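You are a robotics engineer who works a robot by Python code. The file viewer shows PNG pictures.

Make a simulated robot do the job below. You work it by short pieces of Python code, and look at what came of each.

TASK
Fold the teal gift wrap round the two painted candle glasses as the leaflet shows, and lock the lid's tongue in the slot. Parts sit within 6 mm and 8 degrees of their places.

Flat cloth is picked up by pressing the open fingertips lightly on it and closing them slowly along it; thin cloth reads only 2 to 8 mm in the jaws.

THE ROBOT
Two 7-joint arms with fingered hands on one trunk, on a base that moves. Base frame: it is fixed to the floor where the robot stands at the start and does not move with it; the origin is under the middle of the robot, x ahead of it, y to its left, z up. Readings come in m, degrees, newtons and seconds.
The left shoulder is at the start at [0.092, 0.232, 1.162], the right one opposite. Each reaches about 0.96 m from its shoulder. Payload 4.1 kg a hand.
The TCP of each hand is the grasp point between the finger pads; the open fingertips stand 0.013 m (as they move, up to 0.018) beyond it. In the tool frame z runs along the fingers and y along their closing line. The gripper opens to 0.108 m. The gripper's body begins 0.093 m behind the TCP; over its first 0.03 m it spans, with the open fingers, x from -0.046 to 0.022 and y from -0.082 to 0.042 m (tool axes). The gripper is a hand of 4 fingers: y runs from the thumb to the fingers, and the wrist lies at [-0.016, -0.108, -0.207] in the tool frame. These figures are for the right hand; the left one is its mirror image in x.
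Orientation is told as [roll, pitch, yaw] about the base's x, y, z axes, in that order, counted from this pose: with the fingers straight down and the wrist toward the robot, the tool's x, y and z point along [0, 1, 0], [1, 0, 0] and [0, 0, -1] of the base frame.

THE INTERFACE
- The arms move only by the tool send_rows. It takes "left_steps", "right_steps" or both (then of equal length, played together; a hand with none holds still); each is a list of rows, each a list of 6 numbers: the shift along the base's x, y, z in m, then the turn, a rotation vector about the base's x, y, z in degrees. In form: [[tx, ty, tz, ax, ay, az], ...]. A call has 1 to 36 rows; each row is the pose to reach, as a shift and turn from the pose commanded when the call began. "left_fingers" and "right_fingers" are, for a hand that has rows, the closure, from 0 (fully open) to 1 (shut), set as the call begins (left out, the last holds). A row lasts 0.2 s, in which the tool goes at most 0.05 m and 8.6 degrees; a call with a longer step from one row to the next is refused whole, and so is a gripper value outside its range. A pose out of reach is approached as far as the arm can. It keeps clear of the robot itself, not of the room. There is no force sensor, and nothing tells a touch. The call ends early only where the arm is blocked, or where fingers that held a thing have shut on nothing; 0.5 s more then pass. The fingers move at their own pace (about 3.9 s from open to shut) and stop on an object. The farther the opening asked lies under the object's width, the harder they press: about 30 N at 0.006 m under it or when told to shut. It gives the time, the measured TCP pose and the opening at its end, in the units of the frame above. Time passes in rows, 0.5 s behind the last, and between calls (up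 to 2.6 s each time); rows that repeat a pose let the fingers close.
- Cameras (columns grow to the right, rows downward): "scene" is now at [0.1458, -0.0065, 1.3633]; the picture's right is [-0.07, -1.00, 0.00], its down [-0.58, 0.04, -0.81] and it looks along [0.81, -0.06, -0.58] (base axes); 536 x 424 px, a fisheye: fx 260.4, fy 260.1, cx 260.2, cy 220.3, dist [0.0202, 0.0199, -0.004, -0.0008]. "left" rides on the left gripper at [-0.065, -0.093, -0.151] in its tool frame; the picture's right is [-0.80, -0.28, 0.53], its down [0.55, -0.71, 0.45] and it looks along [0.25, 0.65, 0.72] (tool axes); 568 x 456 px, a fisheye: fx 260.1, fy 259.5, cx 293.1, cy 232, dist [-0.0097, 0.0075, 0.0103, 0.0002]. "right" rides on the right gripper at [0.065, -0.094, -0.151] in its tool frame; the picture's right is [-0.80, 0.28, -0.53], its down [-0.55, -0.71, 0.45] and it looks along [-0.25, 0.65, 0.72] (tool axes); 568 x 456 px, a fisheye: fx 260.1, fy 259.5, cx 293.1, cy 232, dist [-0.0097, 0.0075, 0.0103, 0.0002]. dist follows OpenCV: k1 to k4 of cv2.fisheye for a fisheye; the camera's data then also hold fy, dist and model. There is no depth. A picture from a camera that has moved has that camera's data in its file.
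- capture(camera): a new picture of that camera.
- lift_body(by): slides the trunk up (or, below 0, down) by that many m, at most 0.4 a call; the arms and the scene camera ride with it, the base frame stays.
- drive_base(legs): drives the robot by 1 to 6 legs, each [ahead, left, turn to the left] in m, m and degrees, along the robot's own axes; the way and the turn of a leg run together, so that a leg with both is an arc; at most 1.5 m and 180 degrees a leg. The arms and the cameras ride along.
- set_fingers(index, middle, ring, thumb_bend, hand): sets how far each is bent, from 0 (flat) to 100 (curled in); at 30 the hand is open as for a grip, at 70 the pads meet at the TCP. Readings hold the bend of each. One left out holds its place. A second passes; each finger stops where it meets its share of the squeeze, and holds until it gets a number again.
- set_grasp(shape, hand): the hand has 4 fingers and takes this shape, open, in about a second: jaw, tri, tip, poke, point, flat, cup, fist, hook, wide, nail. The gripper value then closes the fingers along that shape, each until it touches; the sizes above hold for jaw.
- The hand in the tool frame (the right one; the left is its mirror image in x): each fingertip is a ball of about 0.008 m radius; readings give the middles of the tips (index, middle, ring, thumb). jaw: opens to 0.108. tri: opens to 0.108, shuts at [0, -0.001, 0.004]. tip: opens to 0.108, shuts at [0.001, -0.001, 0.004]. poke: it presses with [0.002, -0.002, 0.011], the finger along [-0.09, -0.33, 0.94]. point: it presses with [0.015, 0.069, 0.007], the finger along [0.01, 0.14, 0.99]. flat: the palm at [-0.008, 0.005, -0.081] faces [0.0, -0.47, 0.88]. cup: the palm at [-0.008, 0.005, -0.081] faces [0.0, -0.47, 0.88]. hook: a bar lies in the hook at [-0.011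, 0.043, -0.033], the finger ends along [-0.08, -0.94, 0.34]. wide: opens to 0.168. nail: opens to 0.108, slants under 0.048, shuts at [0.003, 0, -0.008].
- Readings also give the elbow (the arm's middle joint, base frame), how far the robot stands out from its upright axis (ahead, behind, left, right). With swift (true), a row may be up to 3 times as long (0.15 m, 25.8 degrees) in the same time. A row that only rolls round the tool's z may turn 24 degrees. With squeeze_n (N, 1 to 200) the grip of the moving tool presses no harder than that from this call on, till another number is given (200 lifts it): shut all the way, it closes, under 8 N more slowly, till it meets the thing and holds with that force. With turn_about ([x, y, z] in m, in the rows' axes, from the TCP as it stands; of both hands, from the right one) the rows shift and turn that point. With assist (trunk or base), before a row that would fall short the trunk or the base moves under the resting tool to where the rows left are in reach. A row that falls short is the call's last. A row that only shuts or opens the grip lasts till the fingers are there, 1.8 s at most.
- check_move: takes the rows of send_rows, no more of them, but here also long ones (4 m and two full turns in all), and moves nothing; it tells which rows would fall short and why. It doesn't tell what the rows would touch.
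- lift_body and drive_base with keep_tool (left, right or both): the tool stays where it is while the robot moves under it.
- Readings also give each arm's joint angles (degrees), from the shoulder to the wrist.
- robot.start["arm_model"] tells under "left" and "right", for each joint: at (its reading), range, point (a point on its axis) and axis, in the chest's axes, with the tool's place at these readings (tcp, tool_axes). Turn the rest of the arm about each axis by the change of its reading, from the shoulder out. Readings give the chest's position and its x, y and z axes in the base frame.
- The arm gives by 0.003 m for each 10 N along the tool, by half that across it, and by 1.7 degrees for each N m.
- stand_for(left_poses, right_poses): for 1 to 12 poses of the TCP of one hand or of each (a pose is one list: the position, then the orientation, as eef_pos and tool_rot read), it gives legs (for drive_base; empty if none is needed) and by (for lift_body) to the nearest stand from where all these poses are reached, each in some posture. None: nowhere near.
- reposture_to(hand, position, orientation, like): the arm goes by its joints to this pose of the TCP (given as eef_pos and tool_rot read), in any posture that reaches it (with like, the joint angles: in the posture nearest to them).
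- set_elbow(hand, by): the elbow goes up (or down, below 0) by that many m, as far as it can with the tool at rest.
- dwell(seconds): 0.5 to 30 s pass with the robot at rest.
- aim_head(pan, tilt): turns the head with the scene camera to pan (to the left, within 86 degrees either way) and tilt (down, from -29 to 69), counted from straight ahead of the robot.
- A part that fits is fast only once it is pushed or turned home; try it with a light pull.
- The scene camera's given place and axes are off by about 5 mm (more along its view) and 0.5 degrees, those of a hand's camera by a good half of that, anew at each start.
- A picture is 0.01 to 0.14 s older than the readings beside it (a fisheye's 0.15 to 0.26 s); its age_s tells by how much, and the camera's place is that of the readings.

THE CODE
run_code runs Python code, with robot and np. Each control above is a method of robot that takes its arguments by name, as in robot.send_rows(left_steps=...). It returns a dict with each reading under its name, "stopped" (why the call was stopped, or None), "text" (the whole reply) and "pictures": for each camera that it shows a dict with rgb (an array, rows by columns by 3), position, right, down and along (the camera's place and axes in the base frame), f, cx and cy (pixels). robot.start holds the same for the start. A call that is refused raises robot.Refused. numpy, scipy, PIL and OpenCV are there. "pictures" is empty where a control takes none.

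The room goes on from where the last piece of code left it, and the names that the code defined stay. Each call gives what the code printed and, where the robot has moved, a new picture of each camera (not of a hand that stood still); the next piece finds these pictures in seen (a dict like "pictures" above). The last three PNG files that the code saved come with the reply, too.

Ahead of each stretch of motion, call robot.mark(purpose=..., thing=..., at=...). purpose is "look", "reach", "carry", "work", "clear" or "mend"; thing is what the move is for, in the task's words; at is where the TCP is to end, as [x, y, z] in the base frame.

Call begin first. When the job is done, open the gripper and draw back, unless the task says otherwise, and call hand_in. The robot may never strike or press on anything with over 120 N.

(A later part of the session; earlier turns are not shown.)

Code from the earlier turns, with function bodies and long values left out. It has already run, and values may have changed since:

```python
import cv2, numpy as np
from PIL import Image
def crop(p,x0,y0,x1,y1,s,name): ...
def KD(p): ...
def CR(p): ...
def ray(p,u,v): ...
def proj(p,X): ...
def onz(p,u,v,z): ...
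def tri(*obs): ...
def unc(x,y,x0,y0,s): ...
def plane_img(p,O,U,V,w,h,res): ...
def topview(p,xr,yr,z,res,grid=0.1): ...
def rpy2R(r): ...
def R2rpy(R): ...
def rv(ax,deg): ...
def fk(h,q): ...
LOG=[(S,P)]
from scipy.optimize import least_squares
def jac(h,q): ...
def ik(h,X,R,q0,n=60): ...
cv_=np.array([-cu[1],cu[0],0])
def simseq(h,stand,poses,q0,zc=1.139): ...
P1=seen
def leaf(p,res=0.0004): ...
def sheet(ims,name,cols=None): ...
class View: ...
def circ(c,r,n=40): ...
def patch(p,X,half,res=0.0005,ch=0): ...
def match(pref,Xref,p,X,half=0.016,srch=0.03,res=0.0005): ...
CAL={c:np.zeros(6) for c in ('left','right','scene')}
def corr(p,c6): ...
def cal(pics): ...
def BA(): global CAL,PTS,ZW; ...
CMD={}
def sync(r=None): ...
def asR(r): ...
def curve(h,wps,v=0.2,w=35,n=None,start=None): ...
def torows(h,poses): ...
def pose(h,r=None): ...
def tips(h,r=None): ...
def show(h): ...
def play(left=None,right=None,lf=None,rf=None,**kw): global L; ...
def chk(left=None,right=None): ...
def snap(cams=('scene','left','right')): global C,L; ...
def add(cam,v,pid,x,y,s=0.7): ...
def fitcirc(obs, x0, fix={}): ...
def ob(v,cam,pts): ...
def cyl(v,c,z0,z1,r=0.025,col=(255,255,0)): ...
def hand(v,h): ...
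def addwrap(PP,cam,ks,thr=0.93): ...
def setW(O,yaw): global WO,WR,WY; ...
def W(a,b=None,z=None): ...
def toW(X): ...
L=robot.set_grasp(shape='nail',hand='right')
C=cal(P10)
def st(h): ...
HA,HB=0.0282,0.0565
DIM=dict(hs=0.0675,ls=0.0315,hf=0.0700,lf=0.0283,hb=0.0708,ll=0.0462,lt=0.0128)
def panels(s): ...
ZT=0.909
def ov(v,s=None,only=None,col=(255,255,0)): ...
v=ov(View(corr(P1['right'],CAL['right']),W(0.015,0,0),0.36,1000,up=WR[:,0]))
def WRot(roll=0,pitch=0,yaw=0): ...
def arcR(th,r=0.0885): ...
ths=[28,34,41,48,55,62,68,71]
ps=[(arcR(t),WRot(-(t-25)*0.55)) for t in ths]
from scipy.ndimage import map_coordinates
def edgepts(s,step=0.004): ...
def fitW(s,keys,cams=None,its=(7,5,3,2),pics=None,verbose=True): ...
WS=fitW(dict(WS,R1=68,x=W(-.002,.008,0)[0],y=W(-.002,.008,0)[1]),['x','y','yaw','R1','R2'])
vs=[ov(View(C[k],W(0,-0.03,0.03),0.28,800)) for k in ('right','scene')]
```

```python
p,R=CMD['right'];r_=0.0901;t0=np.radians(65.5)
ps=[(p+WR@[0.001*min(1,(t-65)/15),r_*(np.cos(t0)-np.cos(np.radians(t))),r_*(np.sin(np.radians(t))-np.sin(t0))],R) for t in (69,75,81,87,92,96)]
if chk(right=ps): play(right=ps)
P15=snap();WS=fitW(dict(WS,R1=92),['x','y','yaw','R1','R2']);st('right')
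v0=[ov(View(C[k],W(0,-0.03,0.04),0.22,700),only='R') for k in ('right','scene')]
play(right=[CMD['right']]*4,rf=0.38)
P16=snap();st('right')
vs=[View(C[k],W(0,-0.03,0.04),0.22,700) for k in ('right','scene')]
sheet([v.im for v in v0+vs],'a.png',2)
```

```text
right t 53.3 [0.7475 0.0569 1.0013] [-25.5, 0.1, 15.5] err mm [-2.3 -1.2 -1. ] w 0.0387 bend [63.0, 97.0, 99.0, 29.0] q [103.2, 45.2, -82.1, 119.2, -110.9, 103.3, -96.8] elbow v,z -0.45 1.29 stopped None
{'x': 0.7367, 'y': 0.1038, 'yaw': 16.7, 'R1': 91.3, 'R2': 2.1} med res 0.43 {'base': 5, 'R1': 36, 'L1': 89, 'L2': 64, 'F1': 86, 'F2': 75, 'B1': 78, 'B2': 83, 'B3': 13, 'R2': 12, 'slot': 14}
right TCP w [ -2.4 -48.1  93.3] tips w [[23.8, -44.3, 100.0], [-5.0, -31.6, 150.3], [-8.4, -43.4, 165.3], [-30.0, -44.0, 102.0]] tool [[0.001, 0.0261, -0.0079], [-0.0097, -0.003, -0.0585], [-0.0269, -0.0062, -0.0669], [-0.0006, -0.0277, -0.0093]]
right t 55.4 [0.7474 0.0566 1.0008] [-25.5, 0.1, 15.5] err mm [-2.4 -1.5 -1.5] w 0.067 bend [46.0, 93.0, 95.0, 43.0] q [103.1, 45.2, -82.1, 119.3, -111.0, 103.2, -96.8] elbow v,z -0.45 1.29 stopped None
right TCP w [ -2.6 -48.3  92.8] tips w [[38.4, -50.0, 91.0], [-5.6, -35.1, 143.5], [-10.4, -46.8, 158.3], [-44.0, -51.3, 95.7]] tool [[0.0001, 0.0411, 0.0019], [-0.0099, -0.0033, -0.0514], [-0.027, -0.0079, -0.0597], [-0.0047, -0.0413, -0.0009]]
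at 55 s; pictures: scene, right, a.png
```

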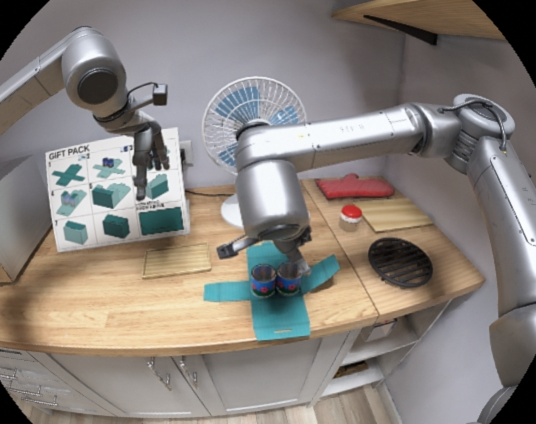

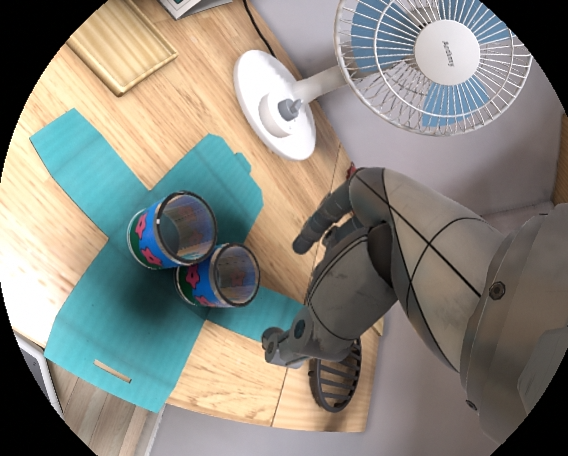

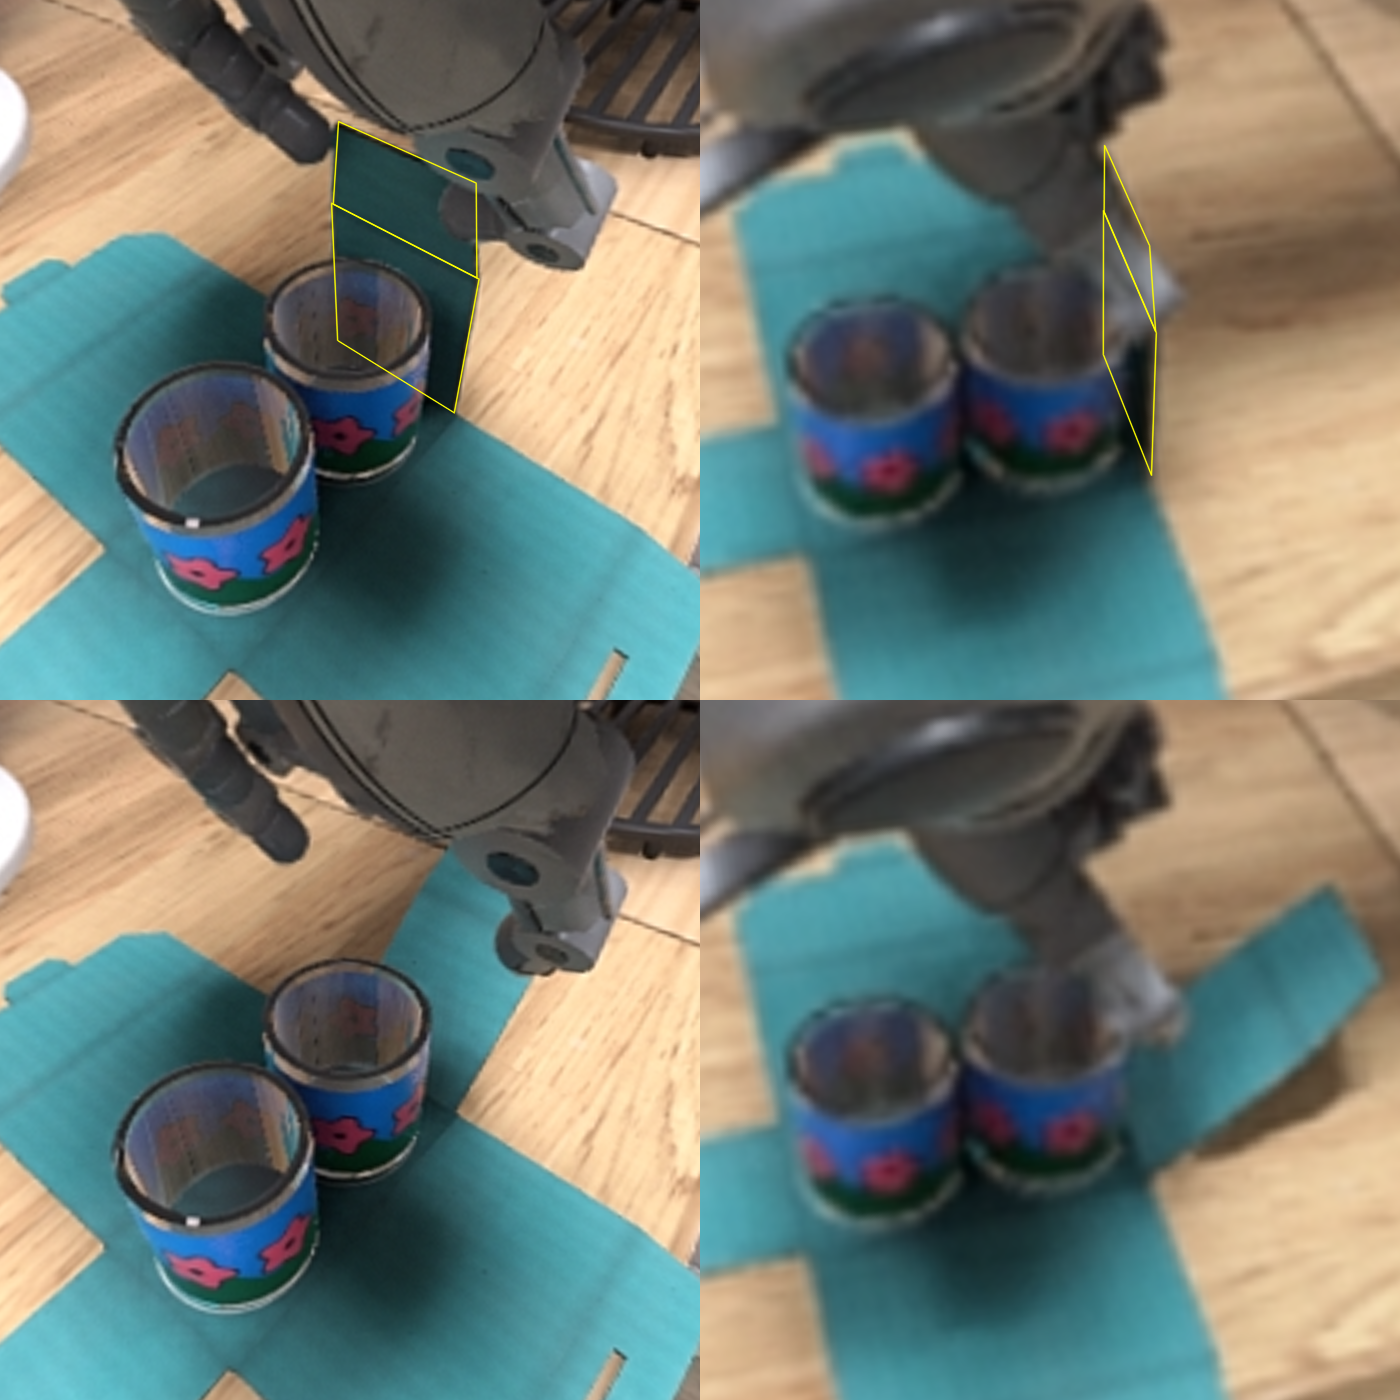

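```python
print(L['time_s'])
P17=snap();print(L['time_s'])
for a0 in (30,38,46):
    s=fitW(dict(WS,R1=a0,R2=0),['x','y','yaw','R1','R2'])
WS=fitW(dict(WS,R1=38,R2=0),['x','y','yaw','R1','R2'])
vs=[ov(View(C[k],W(0,-0.05,0.04),0.25,700),only='R') for k in ('right','scene')]
sheet([v.im for v in vs],'a.png',2)
```

```text
55.4
55.4
{'x': 0.7368, 'y': 0.1037, 'yaw': 16.7, 'R1': 41.6, 'R2': 2.2} med res 0.53 {'R1': 44, 'R2': 25, 'L1': 90, 'L2': 65, 'F1': 85, 'F2': 75, 'B1': 79, 'B2': 81, 'B3': 12, 'slot': 14}
{'x': 0.7368, 'y': 0.1037, 'yaw': 16.7, 'R1': 41.6, 'R2': 2.2} med res 0.53 {'R1': 44, 'R2': 25, 'L1': 90, 'L2': 65, 'F1': 85, 'F2': 75, 'B1': 79, 'B2': 81, 'B3': 12, 'slot': 14}
{'x': 0.7368, 'y': 0.1037, 'yaw': 16.7, 'R1': 41.6, 'R2': 2.2} med res 0.53 {'R1': 44, 'R2': 25, 'L1': 90, 'L2': 65, 'F1': 85, 'F2': 75, 'B1': 79, 'B2': 81, 'B3': 12, 'slot': 14}
{'x': 0.7368, 'y': 0.1037, 'yaw': 16.7, 'R1': 41.6, 'R2': 2.2} med res 0.53 {'R1': 44, 'R2': 25, 'L1': 90, 'L2': 65, 'F1': 85, 'F2': 75, 'B1': 79, 'B2': 81, 'B3': 12, 'slot': 14}
at 55 s; pictures: a.png
```

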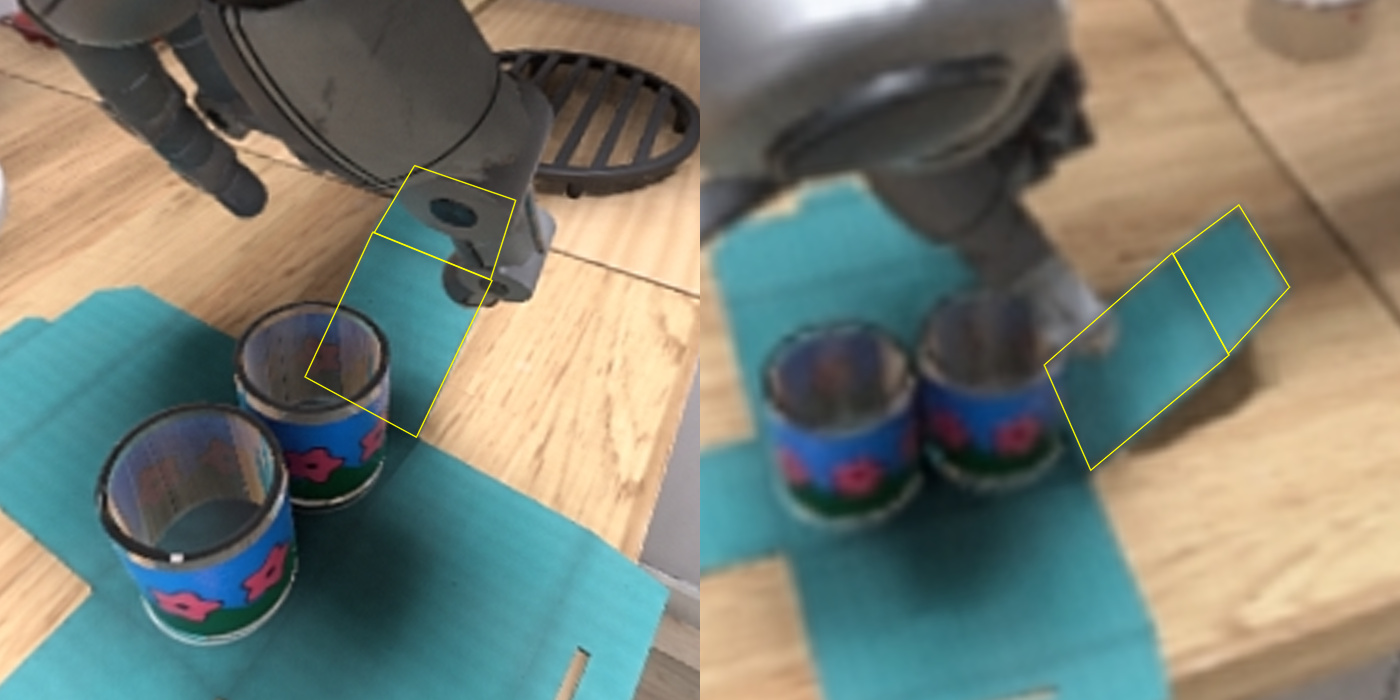

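```python
setW([WS['x'],WS['y'],0.908],WS['yaw'])
CMD['left']=(np.mean([r['left_eef_pos'] for r,_ in LOG[2:]],0),rpy2R(L['left_tool_rot']));print(CMD['left'][0])
robot.mark(purpose='reach',thing='left end flap of the gift wrap',at=list(W(0,0.1445,0.001)))
L=robot.set_grasp(shape='nail',hand='left')
pl=curve('left',[(W(0,0.155,0.09),WRot()),(W(0,0.1445,0.02),WRot())],n=13)
pr_=curve('right',[(W(0.0,-0.075,0.125),WRot(-18)),(W(0.03,-0.13,0.13),WRot(0))],n=13)
if chk(pl,pr_): play(pl,pr_,lf=0.51)
st('left')
P18=snap();fitW(WS,['x','y','yaw','R1','R2']);sL=fitW(WS,['x','y','yaw'],['left'])
vs=[hand(ov(View(C[k],W(0,0.12,0.02),0.18,700)),'left') for k in ('left','right')]
sheet([v.im for v in vs],'a.png',2)
```

```text
[0.7407 0.3386 1.154 ]
left t 60.1 [0.694  0.2402 0.9275] [-0.1, 0.1, 16.6] err mm [-1.2 -1.9 -0.5] w 0.053 bend [55.0, 93.0, 95.0, 31.0] q [82.8, 51.3, -70.8, 126.8, -123.5, 90.9, -86.0] elbow v,z 0.33 1.18 stopped None
right t 60.1 [ 0.8023 -0.0109  1.0362] [0.2, -0.2, 16.9] err mm [-0.6  1.3 -1.8] w 0.067 bend [46.0, 93.0, 95.0, 43.0] q [94.2, 75.1, -74.4, 121.5, -105.5, 74.1, -110.3] elbow v,z -0.60 1.28 stopped None
left TCP w [ -1.7 143.   19.5] tips w [[32.4, 143.3, 24.0], [-5.5, 152.0, 70.9], [-9.7, 170.7, 79.2], [-35.3, 145.7, 25.4]] tool [[0.0003, 0.0341, -0.0046], [0.0089, -0.0039, -0.0514], [0.0275, -0.0081, -0.0597], [0.0026, -0.0336, -0.0058]]
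{'x': 0.7346, 'y': 0.1043, 'yaw': 16.6, 'R1': 43.1, 'R2': -7.2} med res 0.37 {'R1': 76, 'R2': 47, 'L1': 87, 'L2': 47, 'F1': 81, 'F2': 55, 'B1': 73, 'B2': 102, 'B3': 15, 'slot': 23, 'base': 1}
{'x': 0.7339, 'y': 0.1062, 'yaw': 16.6} med res 0.26 {'R1': 16, 'R2': 3, 'L1': 30, 'L2': 18, 'F1': 22, 'F2': 16, 'slot': 9, 'B1': 22, 'B2': 33, 'B3': 5}
at 60 s; pictures: scene, right, left, a.png
```

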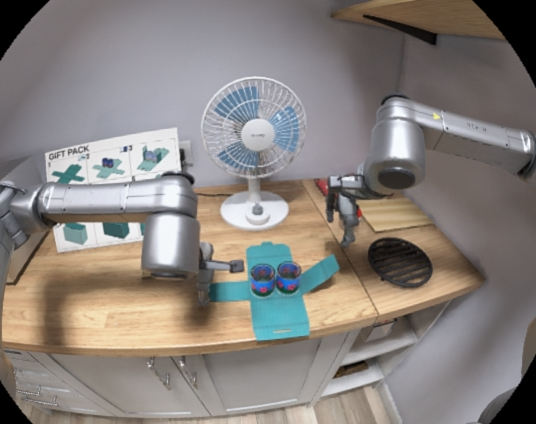

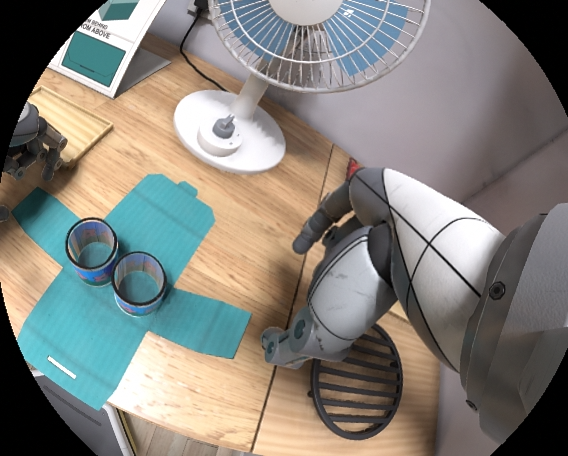

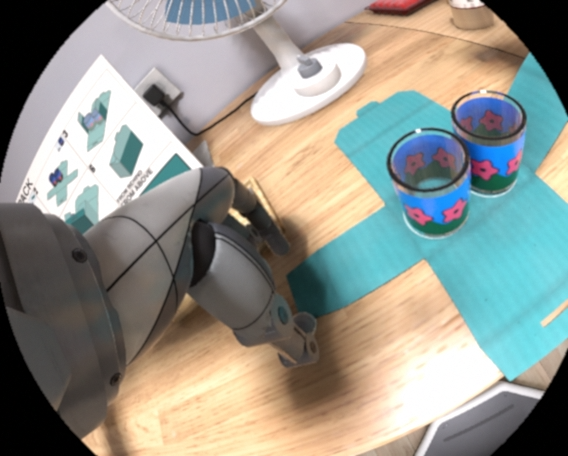

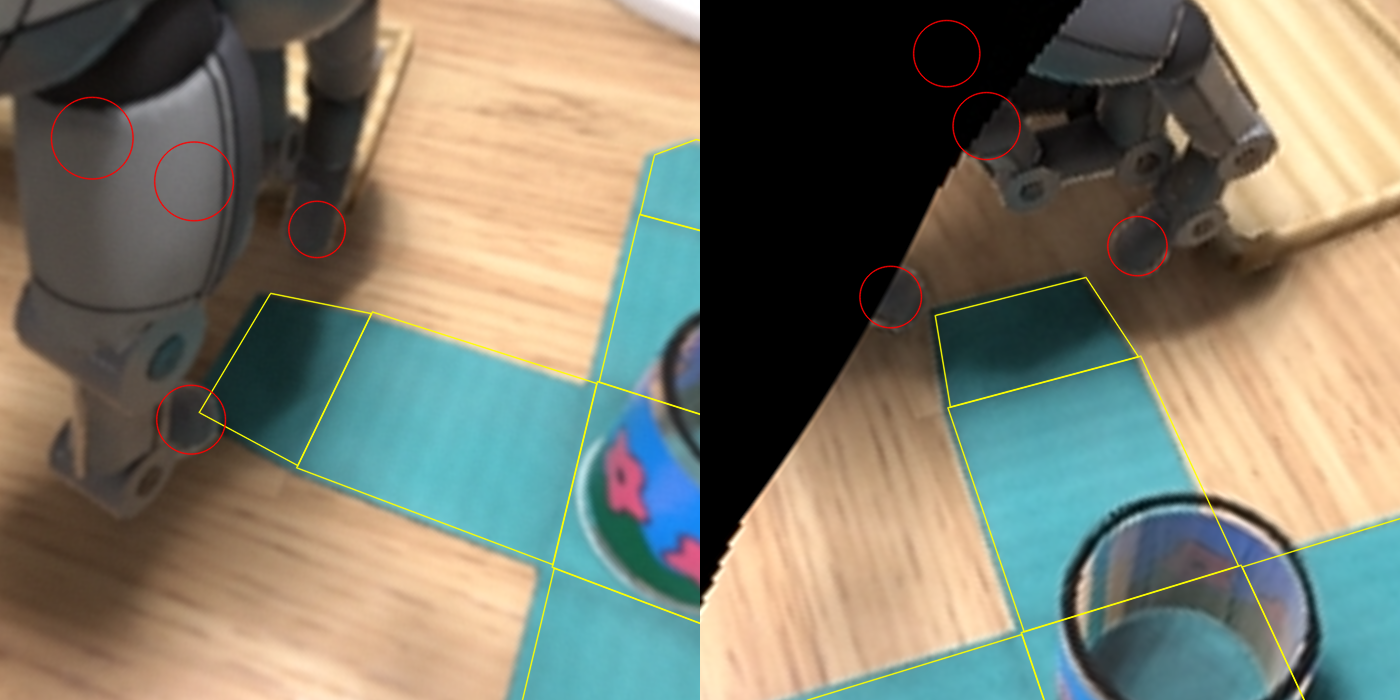

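```python
WS.update(x=0.7355,y=0.1045,yaw=16.65,R2=0);setW([WS['x'],WS['y'],0.908],WS['yaw'])
p,R=CMD['left'];CMD['left']=(p+[-0.0008,-0.0012,-0.0003],R)
play(left=curve('left',[(W(0,0.1445,0.008),None),(W(0,0.1445,0.0015),None)],v=0.04),lf=0.53)
robot.mark(purpose='work',thing='left end wall of the gift wrap',at=list(W(0,0.05,0.092)))
play(left=[(W(0,0.1445,0.0),CMD['left'][1])]*6,lf=0.8,squeeze_n=5);st('left')
def arcL(th,r=0.0885):
    R=WRot(min(20,max(0,th-10)*0.33));return W(0,0.0565+r*np.cos(np.radians(th)),0.001+r*np.sin(np.radians(th)))-0.002*R[:,2],R
if L['left_width']>0.034:
    ps=[arcL(t) for t in (0,3,8,14,21,29,37,45,53,61,69,77,84,90,94)]
    if chk(left=ps):play(left=ps)
st('left')
P19=snap();s=fitW(dict(WS,L1=92),['x','y','yaw','R1','L1','L2'])
vs=[ov(View(C[k],W(0,0.03,0.04),0.2,700),s,only='L') for k in ('left','right')]
sheet([v.im for v in vs],'a.png',2)
```

```text
left t 61.4 [0.6954 0.2451 0.9123] [-0.2, -0.1, 16.4] err mm [1.3 2.2 2.8] w 0.051 bend [56.0, 93.0, 95.0, 31.0] q [81.2, 51.5, -71.9, 127.2, -125.8, 90.0, -85.6] elbow v,z 0.33 1.17 stopped None
left t 63.1 [0.6947 0.2451 0.9107] [-0.3, -0.3, 16.7] err mm [0.6 2.2 2.7] w 0.0382 bend [65.0, 98.0, 100.0, 29.0] q [81.1, 51.4, -72.0, 127.2, -126.2, 90.2, -85.3] elbow v,z 0.33 1.17 stopped None
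left TCP w [  1.2 146.4   2.7] tips w [[24.9, 145.8, 11.0], [-3.3, 155.8, 63.1], [-5.1, 172.8, 70.4], [-28.4, 147.6, 11.8]] tool [[-0.0007, 0.0237, -0.0082], [0.0091, -0.0042, -0.0605], [0.0261, -0.0059, -0.0679], [0.0012, -0.0295, -0.0093]]
left t 66.7 [0.7216 0.1525 1.0004] [20.1, 0.1, 16.4] err mm [0.3 0.4 1.2] w 0.0287 bend [70.0, 95.0, 97.0, 30.0] q [101.6, 29.2, -75.6, 107.0, -111.7, 107.9, -91.6] elbow v,z 0.15 1.26 stopped stopped in row 15 (left hand): the held thing left the tool; the commanded pose is now the measured one
!! resync left
left TCP w [ 0.4 50.  92.4] tips w [[19.6, 45.7, 98.9], [-3.3, 40.3, 146.3], [-7.2, 54.3, 159.7], [-24.9, 47.1, 101.1]] tool [[-0.0017, 0.0192, -0.0076], [0.0094, -0.0038, -0.054], [0.0272, -0.0078, -0.0617], [0.0002, -0.0253, -0.0091]]
{'x': 0.7349, 'y': 0.0879, 'yaw': 14.1, 'R1': 43.6, 'L1': 32.3, 'L2': -7.9} med res 0.47 {'base': 1, 'R1': 94, 'R2': 64, 'L1': 75, 'L2': 23, 'F1': 95, 'F2': 58, 'B1': 54, 'B2': 83, 'slot': 17, 'B3': 10}
at 67 s; pictures: scene, left, a.png
```

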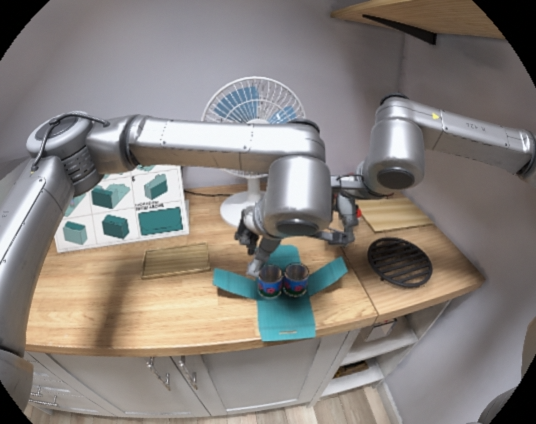

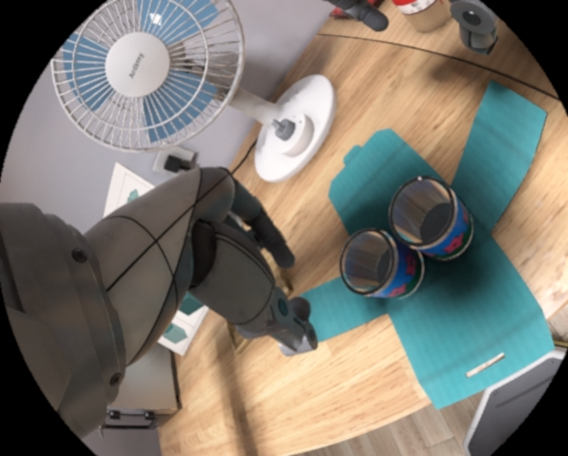

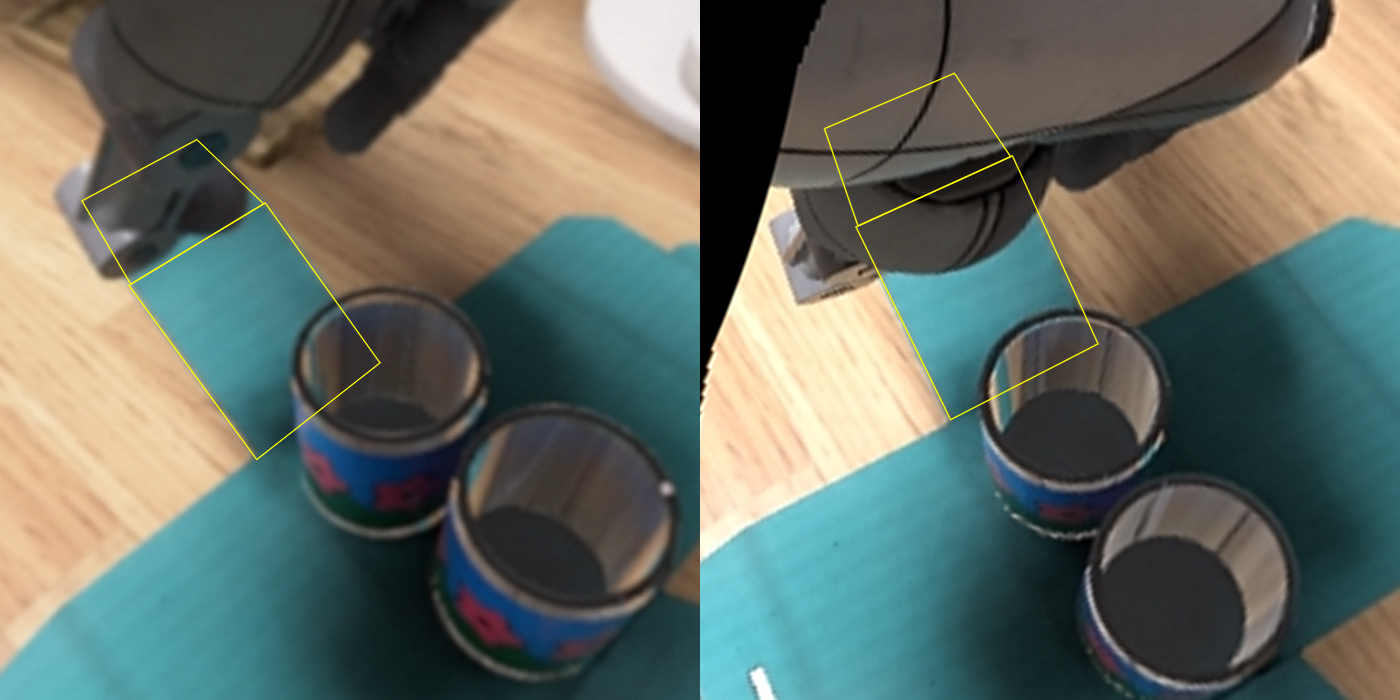

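```python
WS=fitW(s,['x','y','yaw','R1','R2','L1','L2'],its=(3,2));setW([WS['x'],WS['y'],0.908],WS['yaw'])
def at(X,R,off): return (W(X)-R@np.array(off),R)
ptR=np.array([0.015,0.068,0.0]);ptL=ptR*[-1,1,1]
def Rr(roll,pitch,yaw=0): # roll about the tool's closing line first, then pitch, then yaw
    return WRot(roll,pitch,yaw)
seqR=[at([-.13,-.03,-.008],Rr(20,-15),ptR),at([-.085,-.03,.02],Rr(20,-15),ptR),at([.16,0,.01],Rr(0,8),[0,.033,-.008]),at([.07,-.03,.045],Rr(0,8),[0,.033,-.008]),
 at([.012,-.135,.06],Rr(35,-10),ptR),at([.012,-.04,.077],Rr(30,-10),ptR),at([0,-.09,.04],Rr(45,0),[0,0,0]),at([0,-.04,.045],Rr(45,0),[0,0,0])]
seqL=[at([-.055,.04,.009],Rr(-30,0),ptL),at([.012,.15,.04],Rr(-45,-5),[0,.061,.004]),at([.012,.04,.077],Rr(-45,-27),[0,.061,.004]),at([-.01,0,.08],Rr(-25,0),[0,0,0])]
x,y,hd=L['robot x, y, heading']
for back,lf_ in ((0,0),(0.15,0),(0.15,0.06)):
    stn=np.array([x,y,0])+rv([0,0,1],hd)@[-back,lf_,0];stn[2]=hd;print('stand',stn,stn[:2]@cv_[:2])
    simseq('right',stn,seqR,L['right_joint angles']);print();simseq('left',stn,seqL,L['left_joint angles'])
```

```text
{'x': 0.7348, 'y': 0.0879, 'yaw': 14.1, 'R1': 44.2, 'R2': -3.5, 'L1': 32.7, 'L2': -9.3} med res 0.46 {'base': 1, 'R1': 94, 'R2': 64, 'L1': 75, 'L2': 23, 'F1': 95, 'F2': 57, 'B1': 54, 'B2': 84, 'slot': 17, 'B3': 10}
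stand [ 0.2272  0.0304 15.4   ] -0.05148221263108348
   [ 0.557 -0.002  0.877] [ 20. -15.  14.] err 0.174 [ -49.  144.   45.  137. -129.   29.  -57.] elbow uvz [ 0.43 -0.55  1.37] wr [ 0.53 -0.34  1.13]
   [0.601 0.009 0.905] [ 20. -15.  14.] err 0.142 [ -49.  144.   49.  137. -132.   35.  -53.] elbow uvz [ 0.43 -0.54  1.38] wr [ 0.53 -0.33  1.14]
   [0.857 0.119 0.915] [-0.  8. 14.] err 0.162 [ -60.  144.   59.  111.  -94.   36. -112.] elbow uvz [ 0.46 -0.56  1.34] wr [ 0.65 -0.34  1.19]
   [0.777 0.068 0.95 ] [-0.  8. 14.] err 0.090 [ -60.  144.   64.  117.  -96.   46. -106.] elbow uvz [ 0.46 -0.55  1.34] wr [ 0.62 -0.31  1.2 ]
   [ 0.719 -0.068  0.948] [ 35. -10.  14.] err 0.000 [ -62.  121.   50.  140. -158.   24.  -52.] elbow uvz [ 0.33 -0.64  1.3 ] wr [ 0.5  -0.43  1.09]
   [0.696 0.023 0.966] [ 30. -10.  14.] err 0.015 [ -62.  140.   63.  140. -145.   40.  -48.] elbow uvz [ 0.44 -0.57  1.33] wr [ 0.53 -0.33  1.12]
   [0.757 0.001 0.948] [45.  0. 14.] err 0.010 [ -62.  137.   51.  126. -154.   12.  -36.] elbow uvz [ 0.42 -0.59  1.32] wr [ 0.59 -0.41  1.09]
   [0.745 0.049 0.953] [45.  0. 14.] err 0.016 [ -62.  142.   55.  129. -154.   18.  -31.] elbow uvz [ 0.45 -0.57  1.33] wr [ 0.59 -0.37  1.1 ]

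   [0.603 0.109 0.91 ] [-30.   0.  14.] err 0.030 [  73.   41.  -68.  139. -137.   83.  -61.] elbow uvz [0.7  0.29 1.1 ] wr [ 0.54 -0.    1.09]
   [0.65  0.224 0.946] [-45.  -5.  14.] err 0.000 [  46.   70.  -47.  140. -137.   49.  -77.] elbow uvz [0.55 0.48 1.08] wr [0.59 0.15 1.07]
   [0.682 0.119 0.96 ] [-45. -27.  14.] err 0.000 [   4.   -3.  -10.  141. -155.   72. -156.] elbow uvz [0.37 0.15 0.76] wr [0.54 0.05 1.03]
   [0.725 0.085 0.988] [-25.   0.  14.] err 0.000 [  57.   20.  -32.  123. -142.  106. -100.] elbow uvz [0.67 0.2  0.97] wr [ 0.61 -0.06  1.17]
stand [ 0.0826 -0.0094 15.4   ] -0.03788732560141645
   [ 0.557 -0.002  0.877] [ 20. -15.  14.] err 0.081 [   3.   27.    1.  138. -146.   88. -144.] elbow uvz [ 0.19 -0.57  0.89] wr [ 0.38 -0.32  1.01]
   [0.601 0.009 0.905] [ 20. -15.  14.] err 0.000 [  16.   23.   -3.  140. -154.   93. -143.] elbow uvz [ 0.25 -0.44  0.81] wr [ 0.4  -0.27  1.06]
   [0.857 0.119 0.915] [-0.  8. 14.] err 0.000 [  62.   16.  -12.   64. -160.   93. -158.] elbow uvz [ 0.49 -0.34  1.  ] wr [ 0.76 -0.2   1.13]
   [0.777 0.068 0.95 ] [-0.  8. 14.] err 0.000 [  55.   22.  -12.   89. -155.  109. -152.] elbow uvz [ 0.46 -0.39  0.97] wr [ 0.67 -0.22  1.17]
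   [ 0.719 -0.068  0.948] [ 35. -10.  14.] err 0.000 [  22.   25.   18.  113. -128.   87. -158.] elbow uvz [ 0.28 -0.46  0.83] wr [ 0.5  -0.43  1.09]
   [0.696 0.023 0.966] [ 30. -10.  14.] err 0.000 [  29.   21.    7.  120. -141.   93. -147.] elbow uvz [ 0.34 -0.42  0.85] wr [ 0.51 -0.32  1.12]
   [0.757 0.001 0.948] [45.  0. 14.] err 0.000 [  31.   19.   15.  100. -129.   88. -153.] elbow uvz [ 0.34 -0.42  0.85] wr [ 0.58 -0.41  1.08]
   [0.745 0.049 0.953] [45.  0. 14.] err 0.000 [  32.   16.   11.  102. -133.   88. -148.] elbow uvz [ 0.36 -0.39  0.85] wr [ 0.59 -0.36  1.09]

   [0.603 0.109 0.91 ] [-30.   0.  14.] err 0.000 [  71.   48.  -67.  121. -134.   65.  -78.] elbow uvz [0.53 0.35 1.11] wr [0.51 0.02 1.08]
   [0.65  0.224 0.946] [-45.  -5.  14.] err 0.000 [  64.   66.  -66.  111. -122.   30.  -93.] elbow uvz [0.46 0.45 1.13] wr [0.59 0.15 1.07]
   [0.682 0.119 0.96 ] [-45. -27.  14.] err 0.000 [  44.   41.  -40.  118. -158.   48.  -98.] elbow uvz [0.47 0.36 0.96] wr [0.54 0.05 1.03]
   [0.725 0.085 0.988] [-25.   0.  14.] err 0.000 [  70.   31.  -46.   95. -129.   78. -106.] elbow uvz [0.56 0.25 1.07] wr [ 0.61 -0.06  1.17]
stand [ 0.0667  0.0484 15.4   ] 0.021865738315541776
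   [ 0.557 -0.002  0.877] [ 20. -15.  14.] err 0.048 [  -2.   25.   11.  139. -139.   86. -155.] elbow uvz [ 0.15 -0.52  0.9 ] wr [ 0.36 -0.29  1.01]
   [0.601 0.009 0.905] [ 20. -15.  14.] err 0.000 [  11.   24.    8.  138. -145.   91. -152.] elbow uvz [ 0.22 -0.39  0.8 ] wr [ 0.4  -0.27  1.06]
   [0.857 0.119 0.915] [-0.  8. 14.] err 0.000 [  59.   19.   -7.   68. -161.   95. -164.] elbow uvz [ 0.48 -0.31  0.99] wr [ 0.76 -0.2   1.13]
   [0.777 0.068 0.95 ] [-0.  8. 14.] err 0.000 [  51.   25.   -5.   91. -155.  110. -159.] elbow uvz [ 0.45 -0.36  0.96] wr [ 0.67 -0.22  1.17]
   [ 0.719 -0.068  0.948] [ 35. -10.  14.] err 0.000 [  21.   24.   27.  109. -125.   91. -167.] elbow uvz [ 0.29 -0.4   0.83] wr [ 0.5  -0.43  1.09]
   [0.696 0.023 0.966] [ 30. -10.  14.] err 0.000 [  27.   21.   16.  118. -137.   95. -156.] elbow uvz [ 0.33 -0.37  0.84] wr [ 0.51 -0.32  1.12]
   [0.757 0.001 0.948] [45.  0. 14.] err 0.000 [  31.   20.   23.   96. -127.   93. -160.] elbow uvz [ 0.35 -0.37  0.85] wr [ 0.58 -0.41  1.08]
   [0.745 0.049 0.953] [45.  0. 14.] err 0.000 [  32.   17.   20.   99. -131.   92. -156.] elbow uvz [ 0.36 -0.34  0.85] wr [ 0.59 -0.36  1.09]

   [0.603 0.109 0.91 ] [-30.   0.  14.] err 0.000 [  74.   39.  -68.  116. -136.   69.  -74.] elbow uvz [0.56 0.35 1.1 ] wr [0.51 0.02 1.08]
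   [0.65  0.224 0.946] [-45.  -5.  14.] err 0.000 [  66.   58.  -64.  111. -131.   38.  -84.] elbow uvz [0.5  0.47 1.11] wr [0.59 0.15 1.07]
   [0.682 0.119 0.96 ] [-45. -27.  14.] err 0.000 [  41.   26.  -34.  115. -161.   54. -109.] elbow uvz [0.47 0.35 0.9 ] wr [0.54 0.05 1.03]
   [0.725 0.085 0.988] [-25.   0.  14.] err 0.000 [  66.   16.  -35.   90. -142.   87. -113.] elbow uvz [0.55 0.23 1.02] wr [ 0.61 -0.06  1.17]
at 67 s; pictures: none, as the robot has not moved
```

```python
robot.mark(purpose='reach',thing='slotted front flap of the gift wrap',at=list(W(-0.14,-0.11,0.13)))
L=robot.drive_base(legs=[[-0.17,0,0]]);print(L['text'][:200]);sync();print(L['robot x, y, heading'])
P20=snap();st('left');st('right')
WS=fitW(WS,['x','y','yaw','R1','L1'])
for c in C:fitW(WS,['x','y','yaw'],[c],(3,2))
setW([WS['x'],WS['y'],0.908],WS['yaw'])
vs=[ov(View(C[k],W(-0.05,0,0.0),0.25,700,up=WR[:,0])) for k in ('left','right')]
sheet([v.im for v in vs],'a.png',2)
```

```text
time_s: 68.8
left_eef_pos: [0.5552, 0.1097, 0.9987]
left_tool_rot: [20.1, 0.2, 16.6]
left_width: 0.0219
left_shape: nail
left_bend: [70.0, 93.0, 95.0, 30.0]
left_fingertips: [[-0.0029, 0.0184, -0.0067
[0.0642, -0.0121, 15.3]
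left TCP w [-168.8   65.    90.7] tips w [[-150.2, 60.8, 95.9], [-171.6, 55.9, 142.0], [-176.3, 69.4, 155.5], [-187.3, 60.5, 99.6]] tool [[-0.0029, 0.0184, -0.0067], [0.0092, -0.0033, -0.0512], [0.0267, -0.0075, -0.0592], [-0.0005, -0.0187, -0.0096]]
right TCP w [-129.6 -113.3  127.9] tips w [[-88.5, -110.9, 126.1], [-132.5, -123.6, 179.2], [-136.2, -141.0, 187.4], [-170.6, -120.2, 128.6]] tool [[0.0001, 0.0411, 0.0019], [-0.0099, -0.0033, -0.0514], [-0.027, -0.0079, -0.0597], [-0.0047, -0.0413, -0.0009]]
{'x': 0.7359, 'y': 0.0883, 'yaw': 14.3, 'R1': 43.3, 'L1': 31.5} med res 0.51 {'R1': 67, 'L1': 60, 'L2': 41, 'F1': 80, 'F2': 97, 'base': 1, 'R2': 33, 'slot': 26, 'B1': 20, 'B2': 75, 'B3': 10}
{'x': 0.7341, 'y': 0.0867, 'yaw': 13.3} med res 0.19 {'base': 2, 'R1': 7, 'L1': 5, 'L2': 22, 'F1': 16, 'F2': 28}
{'x': 0.7359, 'y': 0.089, 'yaw': 14.2} med res 0.31 {'base': 1, 'R1': 30, 'R2': 22, 'L1': 27, 'L2': 6, 'F1': 32, 'F2': 35, 'slot': 14, 'B1': 5, 'B2': 36, 'B3': 5}
{'x': 0.7358, 'y': 0.0877, 'yaw': 14.3} med res 0.42 {'R1': 30, 'R2': 10, 'L1': 27, 'L2': 13, 'F1': 32, 'F2': 35, 'slot': 14, 'B1': 15, 'B2': 40, 'B3': 5}
at 69 s; pictures: scene, right, left, a.png
```

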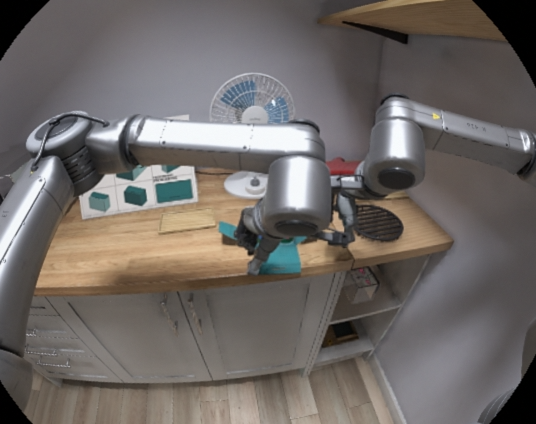

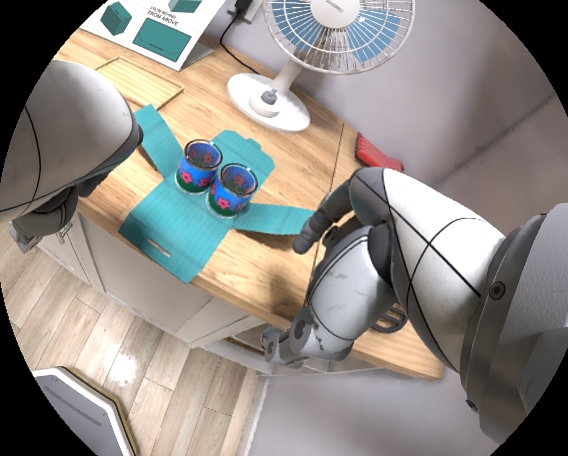

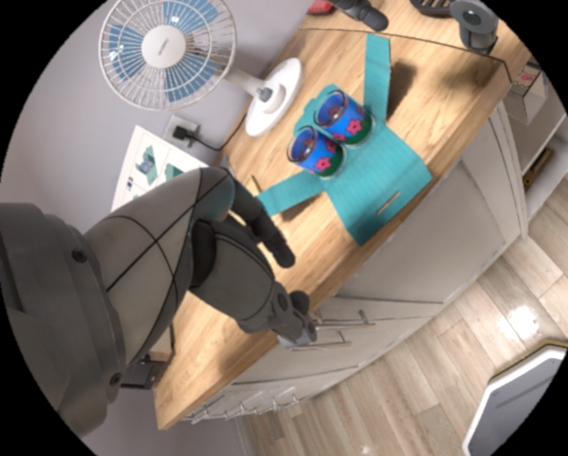

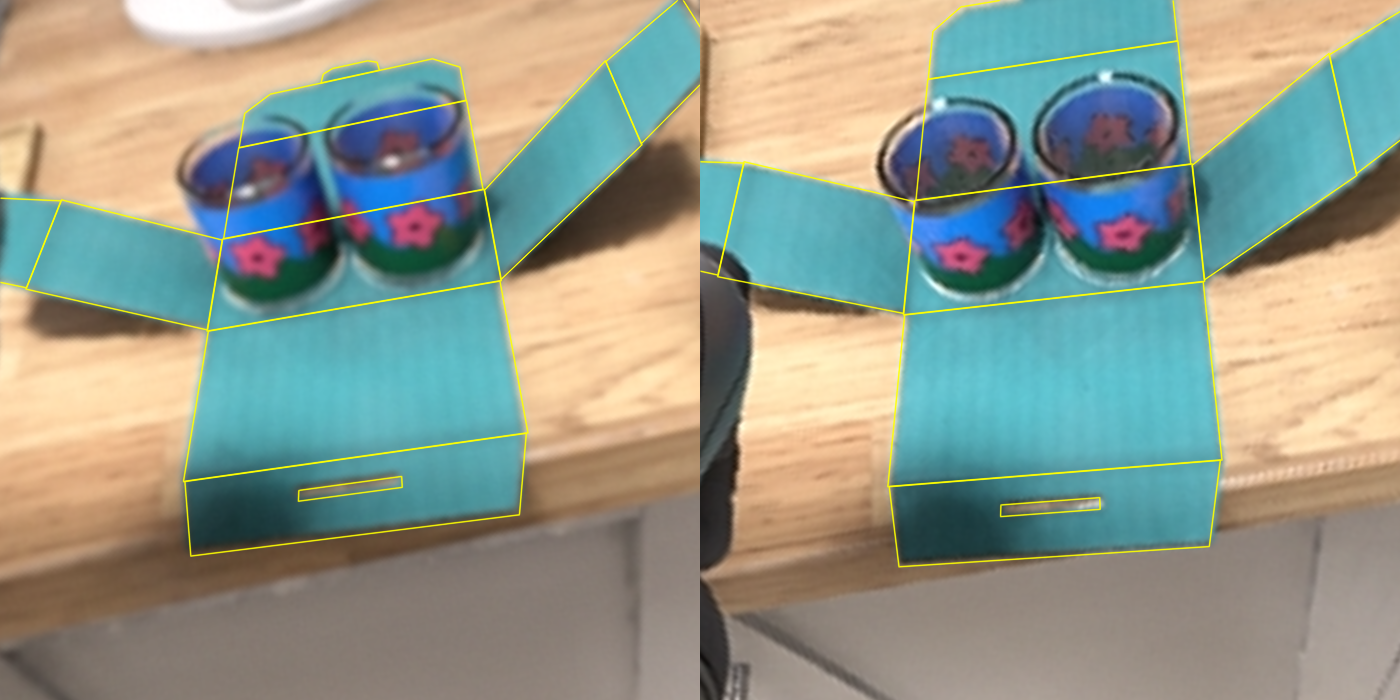

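```python
def spheres(h,ft=None):
    m=np.array([1,1,1.]) if h=='right' else np.array([-1,1,1.]);ft=np.array(L[h+'_fingertips'] if ft is None else ft)*m;S_=[]
    def seg(a,b,r,n,nm):
        for u in np.linspace(0,1,n):S_.append((np.array(a)*(1-u)+np.array(b)*u,r,nm))
    wr=np.array([-.016,-.108,-.207]);ax=np.array([0,.607,.794])
    seg(wr-ax*0.03,wr+ax*0.02,.045,3,'wrist');seg(wr+ax*.05,[-.013,-.02,-.12],.038,3,'palm');seg([0.005,.025,-.1],[-.033,.025,-.1],.018,3,'mcp')
    seg([.07,-.1,-.16],[.03,-.1,-.18],.02,2,'cam');seg([0,-.055,-.1],[-.003,-.058,-.05],.018,3,'thumb');seg([-.003,-.058,-.045],ft[3],.009,5,'thumb')
    for i,x in enumerate((.01,-.009,-.028)):
        a=np.array([x,.035,-.095]);t=ft[i];d=t-a;ln=np.linalg.norm(d);n=np.array([0,d[2],-d[1]])/ln;k=a+d*.5+n*min(.034,np.sqrt(max(.054**2-ln**2/4,0)))
        seg(a,k,.011,3,'f%d'%i);seg(k,t,.009,5,'f%d'%i)
    return np.array([s[0] for s in S_])*m,np.array([s[1] for s in S_]),[s[2] for s in S_]
def clear2(pl,pr,ftl=None,ftr=None):
    cl,rl,nl=spheres('left',ftl);cr,rr,nr=spheres('right',ftr);n=max(len(pl),len(pr));best=(9,)
    for i in range(n):
        a=pl[min(i,len(pl)-1)];b=pr[min(i,len(pr)-1)]
        D=np.linalg.norm((a[0]+cl@a[1].T)[:,None]-(b[0]+cr@b[1].T)[None],axis=-1)-rl[:,None]-rr[None];j,k=np.unravel_index(D.argmin(),D.shape)
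        best=min(best,(round(float(D.min()),3),i,nl[j],nr[k]))
    print('hand-hand clearance',best);return best[0]
robot.mark(purpose='reach',thing='front panel of the gift wrap, to hold it down',at=list(at([-.055,.04,.009],WRot(-28,0,-15),ptL)[0]))
L=robot.set_grasp(shape='point',hand='left');print(L['left_fingertips']);ptL=np.array(L['left_fingertips'][0])
RA=WRot(-28,0,-15)
pl=curve('left',[at([-.075,.05,.06],WRot(-20,0,-12),ptL),at([-.057,.04,.02],RA,ptL)],n=12)
thR=np.array([-0.002,-0.033,-0.009])
RF=WRot(15,-40,0)
pr_=curve('right',[at([-.165,-.06,.04],WRot(12,-30),thR),at([-.145,-.02,-.012],RF,thR)],n=12)
ftn=[[0,.033,-.008],[-.01,-.004,-.05],[-.027,-.008,-.06],thR]
clear2(pl,pr_,ftr=ftn);clear2(pl[-1:],[at([-.087,-.02,.023],RF,thR)],ftr=ftn);print(chk(pl,pr_))
stn=np.array(L['robot x, y, heading']);simseq('right',stn,pr_[::3]+pr_[-1:],L['right_joint angles'])
```

```text
[[-0.0147, 0.0698, -0.001], [0.0111, -0.0086, -0.0548], [0.0279, -0.0107, -0.0621], [-0.0117, 0.0367, -0.0298]]
hand-hand clearance (0.001, 2, 'cam', 'cam')
hand-hand clearance (0.049, 0, 'f0', 'thumb')
right hand would fall short: row 10, 11, 12 (row 10: joint 4, 5 at its end (1 is at the shoulder); short by 0.022 m and 4.0 degrees; another posture of the arm reaches the last pose; with assist the robot looks for a place from which the rows are in reach)
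left fingertips at the last pose, as now bent (base frame): [[0.67, 0.113, 0.929], [0.592, 0.162, 0.964], [0.59, 0.18, 0.964], [0.637, 0.13, 0.953]]
right fingertips at the last pose, as now bent (base frame): [[0.661, 0.053, 0.936], [0.603, 0.015, 0.944], [0.601, -0.005, 0.945], [0.6, 0.034, 0.884]]
False
   [ 0.634 -0.053  1.033] [ 1. -2. 17.] err 0.000 [  93.   76.  -74.  123. -108.   72. -109.] elbow uvz [ 0.32 -0.59  1.27] wr [ 0.46 -0.29  1.24]
   [ 0.625 -0.041  1.011] [  5. -13.  17.] err 0.000 [  89.   77.  -74.  134. -125.   70.  -93.] elbow uvz [ 0.32 -0.59  1.26] wr [ 0.42 -0.28  1.19]
   [ 0.622 -0.015  0.978] [ 10. -24.  15.] err 0.000 [  44.   58.  -29.  141. -148.   88. -109.] elbow uvz [ 0.32 -0.58  1.03] wr [ 0.39 -0.27  1.12]
   [0.624 0.021 0.935] [ 14. -35.  14.] err 0.036 [  13.   24.   -1.  141. -158.   76. -153.] elbow uvz [ 0.21 -0.44  0.8 ] wr [ 0.38 -0.28  1.05]
   [0.629 0.045 0.911] [ 15. -40.  14.] err 0.051 [  10.   24.   -5.  134. -158.   62. -153.] elbow uvz [ 0.19 -0.43  0.8 ] wr [ 0.4  -0.28  1.01]
at 70 s; pictures: scene, left
```

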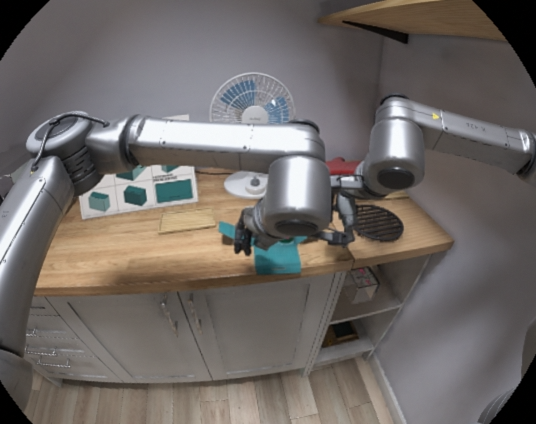

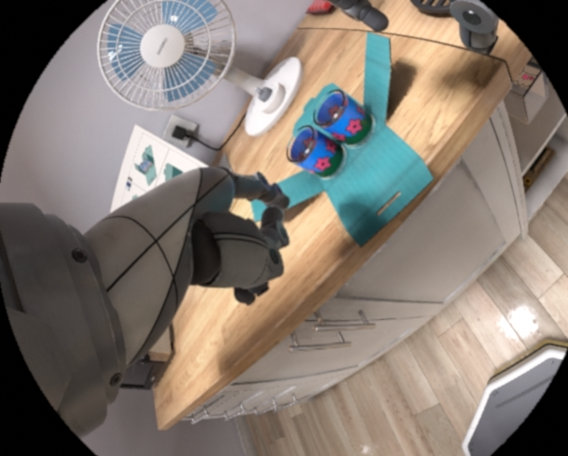

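```python
for rr_,pp_,yy_ in ((15,-22,0),(20,-20,10),(15,-15,0),(20,-15,15)):
    RF=WRot(rr_,pp_,yy_)
    pr_=[CMD['right']]*4+curve('right',[at([-.165,-.06,.04],WRot(rr_*.8,pp_*.8,yy_*.8),thR),at([-.145,-.02,-.012],RF,thR)],n=11)
    pl2=pl+[at([-.057,.04,z],RA,ptL) for z in (.014,.010,.008)]
    print(rr_,pp_,yy_);clear2(pl2,pr_,ftr=ftn);print(chk(pl2,pr_));simseq('right',stn,pr_[8::3]+pr_[-1:],L['right_joint angles'])
```

```text
15 -22 0
hand-hand clearance (0.012, 0, 'wrist', 'cam')
True
   [ 0.624 -0.021  0.982] [  9. -13.  15.] err 0.000 [  86.   73.  -75.  134. -131.   70.  -87.] elbow uvz [ 0.34 -0.58  1.24] wr [ 0.42 -0.27  1.15]
   [0.624 0.013 0.935] [ 13. -19.  14.] err 0.000 [  78.   65.  -76.  137. -149.   74.  -76.] elbow uvz [ 0.37 -0.57  1.19] wr [ 0.42 -0.25  1.09]
   [0.632 0.046 0.901] [ 15. -22.  14.] err 0.000 [  74.   59.  -78.  134. -159.   75.  -73.] elbow uvz [ 0.4  -0.55  1.15] wr [ 0.43 -0.23  1.04]
   [0.632 0.046 0.901] [ 15. -22.  14.] err 0.000 [  74.   59.  -78.  134. -159.   75.  -73.] elbow uvz [ 0.4  -0.55  1.15] wr [ 0.43 -0.23  1.04]
20 -20 10
hand-hand clearance (0.012, 0, 'wrist', 'cam')
True
   [ 0.622 -0.02   0.984] [ 11. -11.  21.] err 0.000 [  83.   76.  -74.  132. -126.   60.  -95.] elbow uvz [ 0.32 -0.6   1.24] wr [ 0.43 -0.29  1.16]
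   [0.621 0.017 0.937] [ 17. -17.  23.] err 0.000 [  74.   71.  -73.  133. -145.   56.  -85.] elbow uvz [ 0.34 -0.59  1.19] wr [ 0.43 -0.29  1.09]
   [0.629 0.052 0.9  ] [ 20. -20.  24.] err 0.000 [  69.   65.  -74.  130. -155.   54.  -82.] elbow uvz [ 0.36 -0.58  1.14] wr [ 0.45 -0.27  1.04]
   [0.629 0.052 0.9  ] [ 20. -20.  24.] err 0.000 [  69.   65.  -74.  130. -155.   54.  -82.] elbow uvz [ 0.36 -0.58  1.14] wr [ 0.45 -0.27  1.04]
15 -15 0
hand-hand clearance (0.012, 0, 'wrist', 'cam')
True
   [ 0.624 -0.016  0.971] [ 10. -10.  15.] err 0.000 [  85.   72.  -75.  131. -128.   69.  -88.] elbow uvz [ 0.35 -0.58  1.23] wr [ 0.43 -0.27  1.15]
   [0.624 0.016 0.929] [ 13. -13.  14.] err 0.000 [  79.   65.  -76.  133. -142.   70.  -79.] elbow uvz [ 0.38 -0.57  1.19] wr [ 0.43 -0.25  1.1 ]
   [0.632 0.046 0.897] [ 15. -15.  14.] err 0.000 [  76.   59.  -78.  129. -149.   70.  -76.] elbow uvz [ 0.4  -0.55  1.16] wr [ 0.45 -0.23  1.06]
   [0.632 0.046 0.897] [ 15. -15.  14.] err 0.000 [  76.   59.  -78.  129. -149.   70.  -76.] elbow uvz [ 0.4  -0.55  1.16] wr [ 0.45 -0.23  1.06]
20 -15 15
hand-hand clearance (0.012, 0, 'wrist', 'cam')
True
   [ 0.621 -0.017  0.98 ] [12. -9. 24.] err 0.000 [  83.   77.  -74.  129. -121.   56. -101.] elbow uvz [ 0.32 -0.6   1.23] wr [ 0.44 -0.3   1.16]
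   [0.62  0.02  0.933] [ 17. -13.  27.] err 0.000 [  75.   72.  -74.  129. -136.   49.  -94.] elbow uvz [ 0.34 -0.59  1.19] wr [ 0.45 -0.29  1.1 ]
   [0.627 0.054 0.897] [ 20. -15.  29.] err 0.000 [  70.   66.  -74.  125. -144.   45.  -92.] elbow uvz [ 0.36 -0.58  1.15] wr [ 0.47 -0.28  1.05]
   [0.627 0.054 0.897] [ 20. -15.  29.] err 0.000 [  70.   66.  -74.  125. -144.   45.  -92.] elbow uvz [ 0.36 -0.58  1.15] wr [ 0.47 -0.28  1.05]
at 70 s; pictures: scene
```

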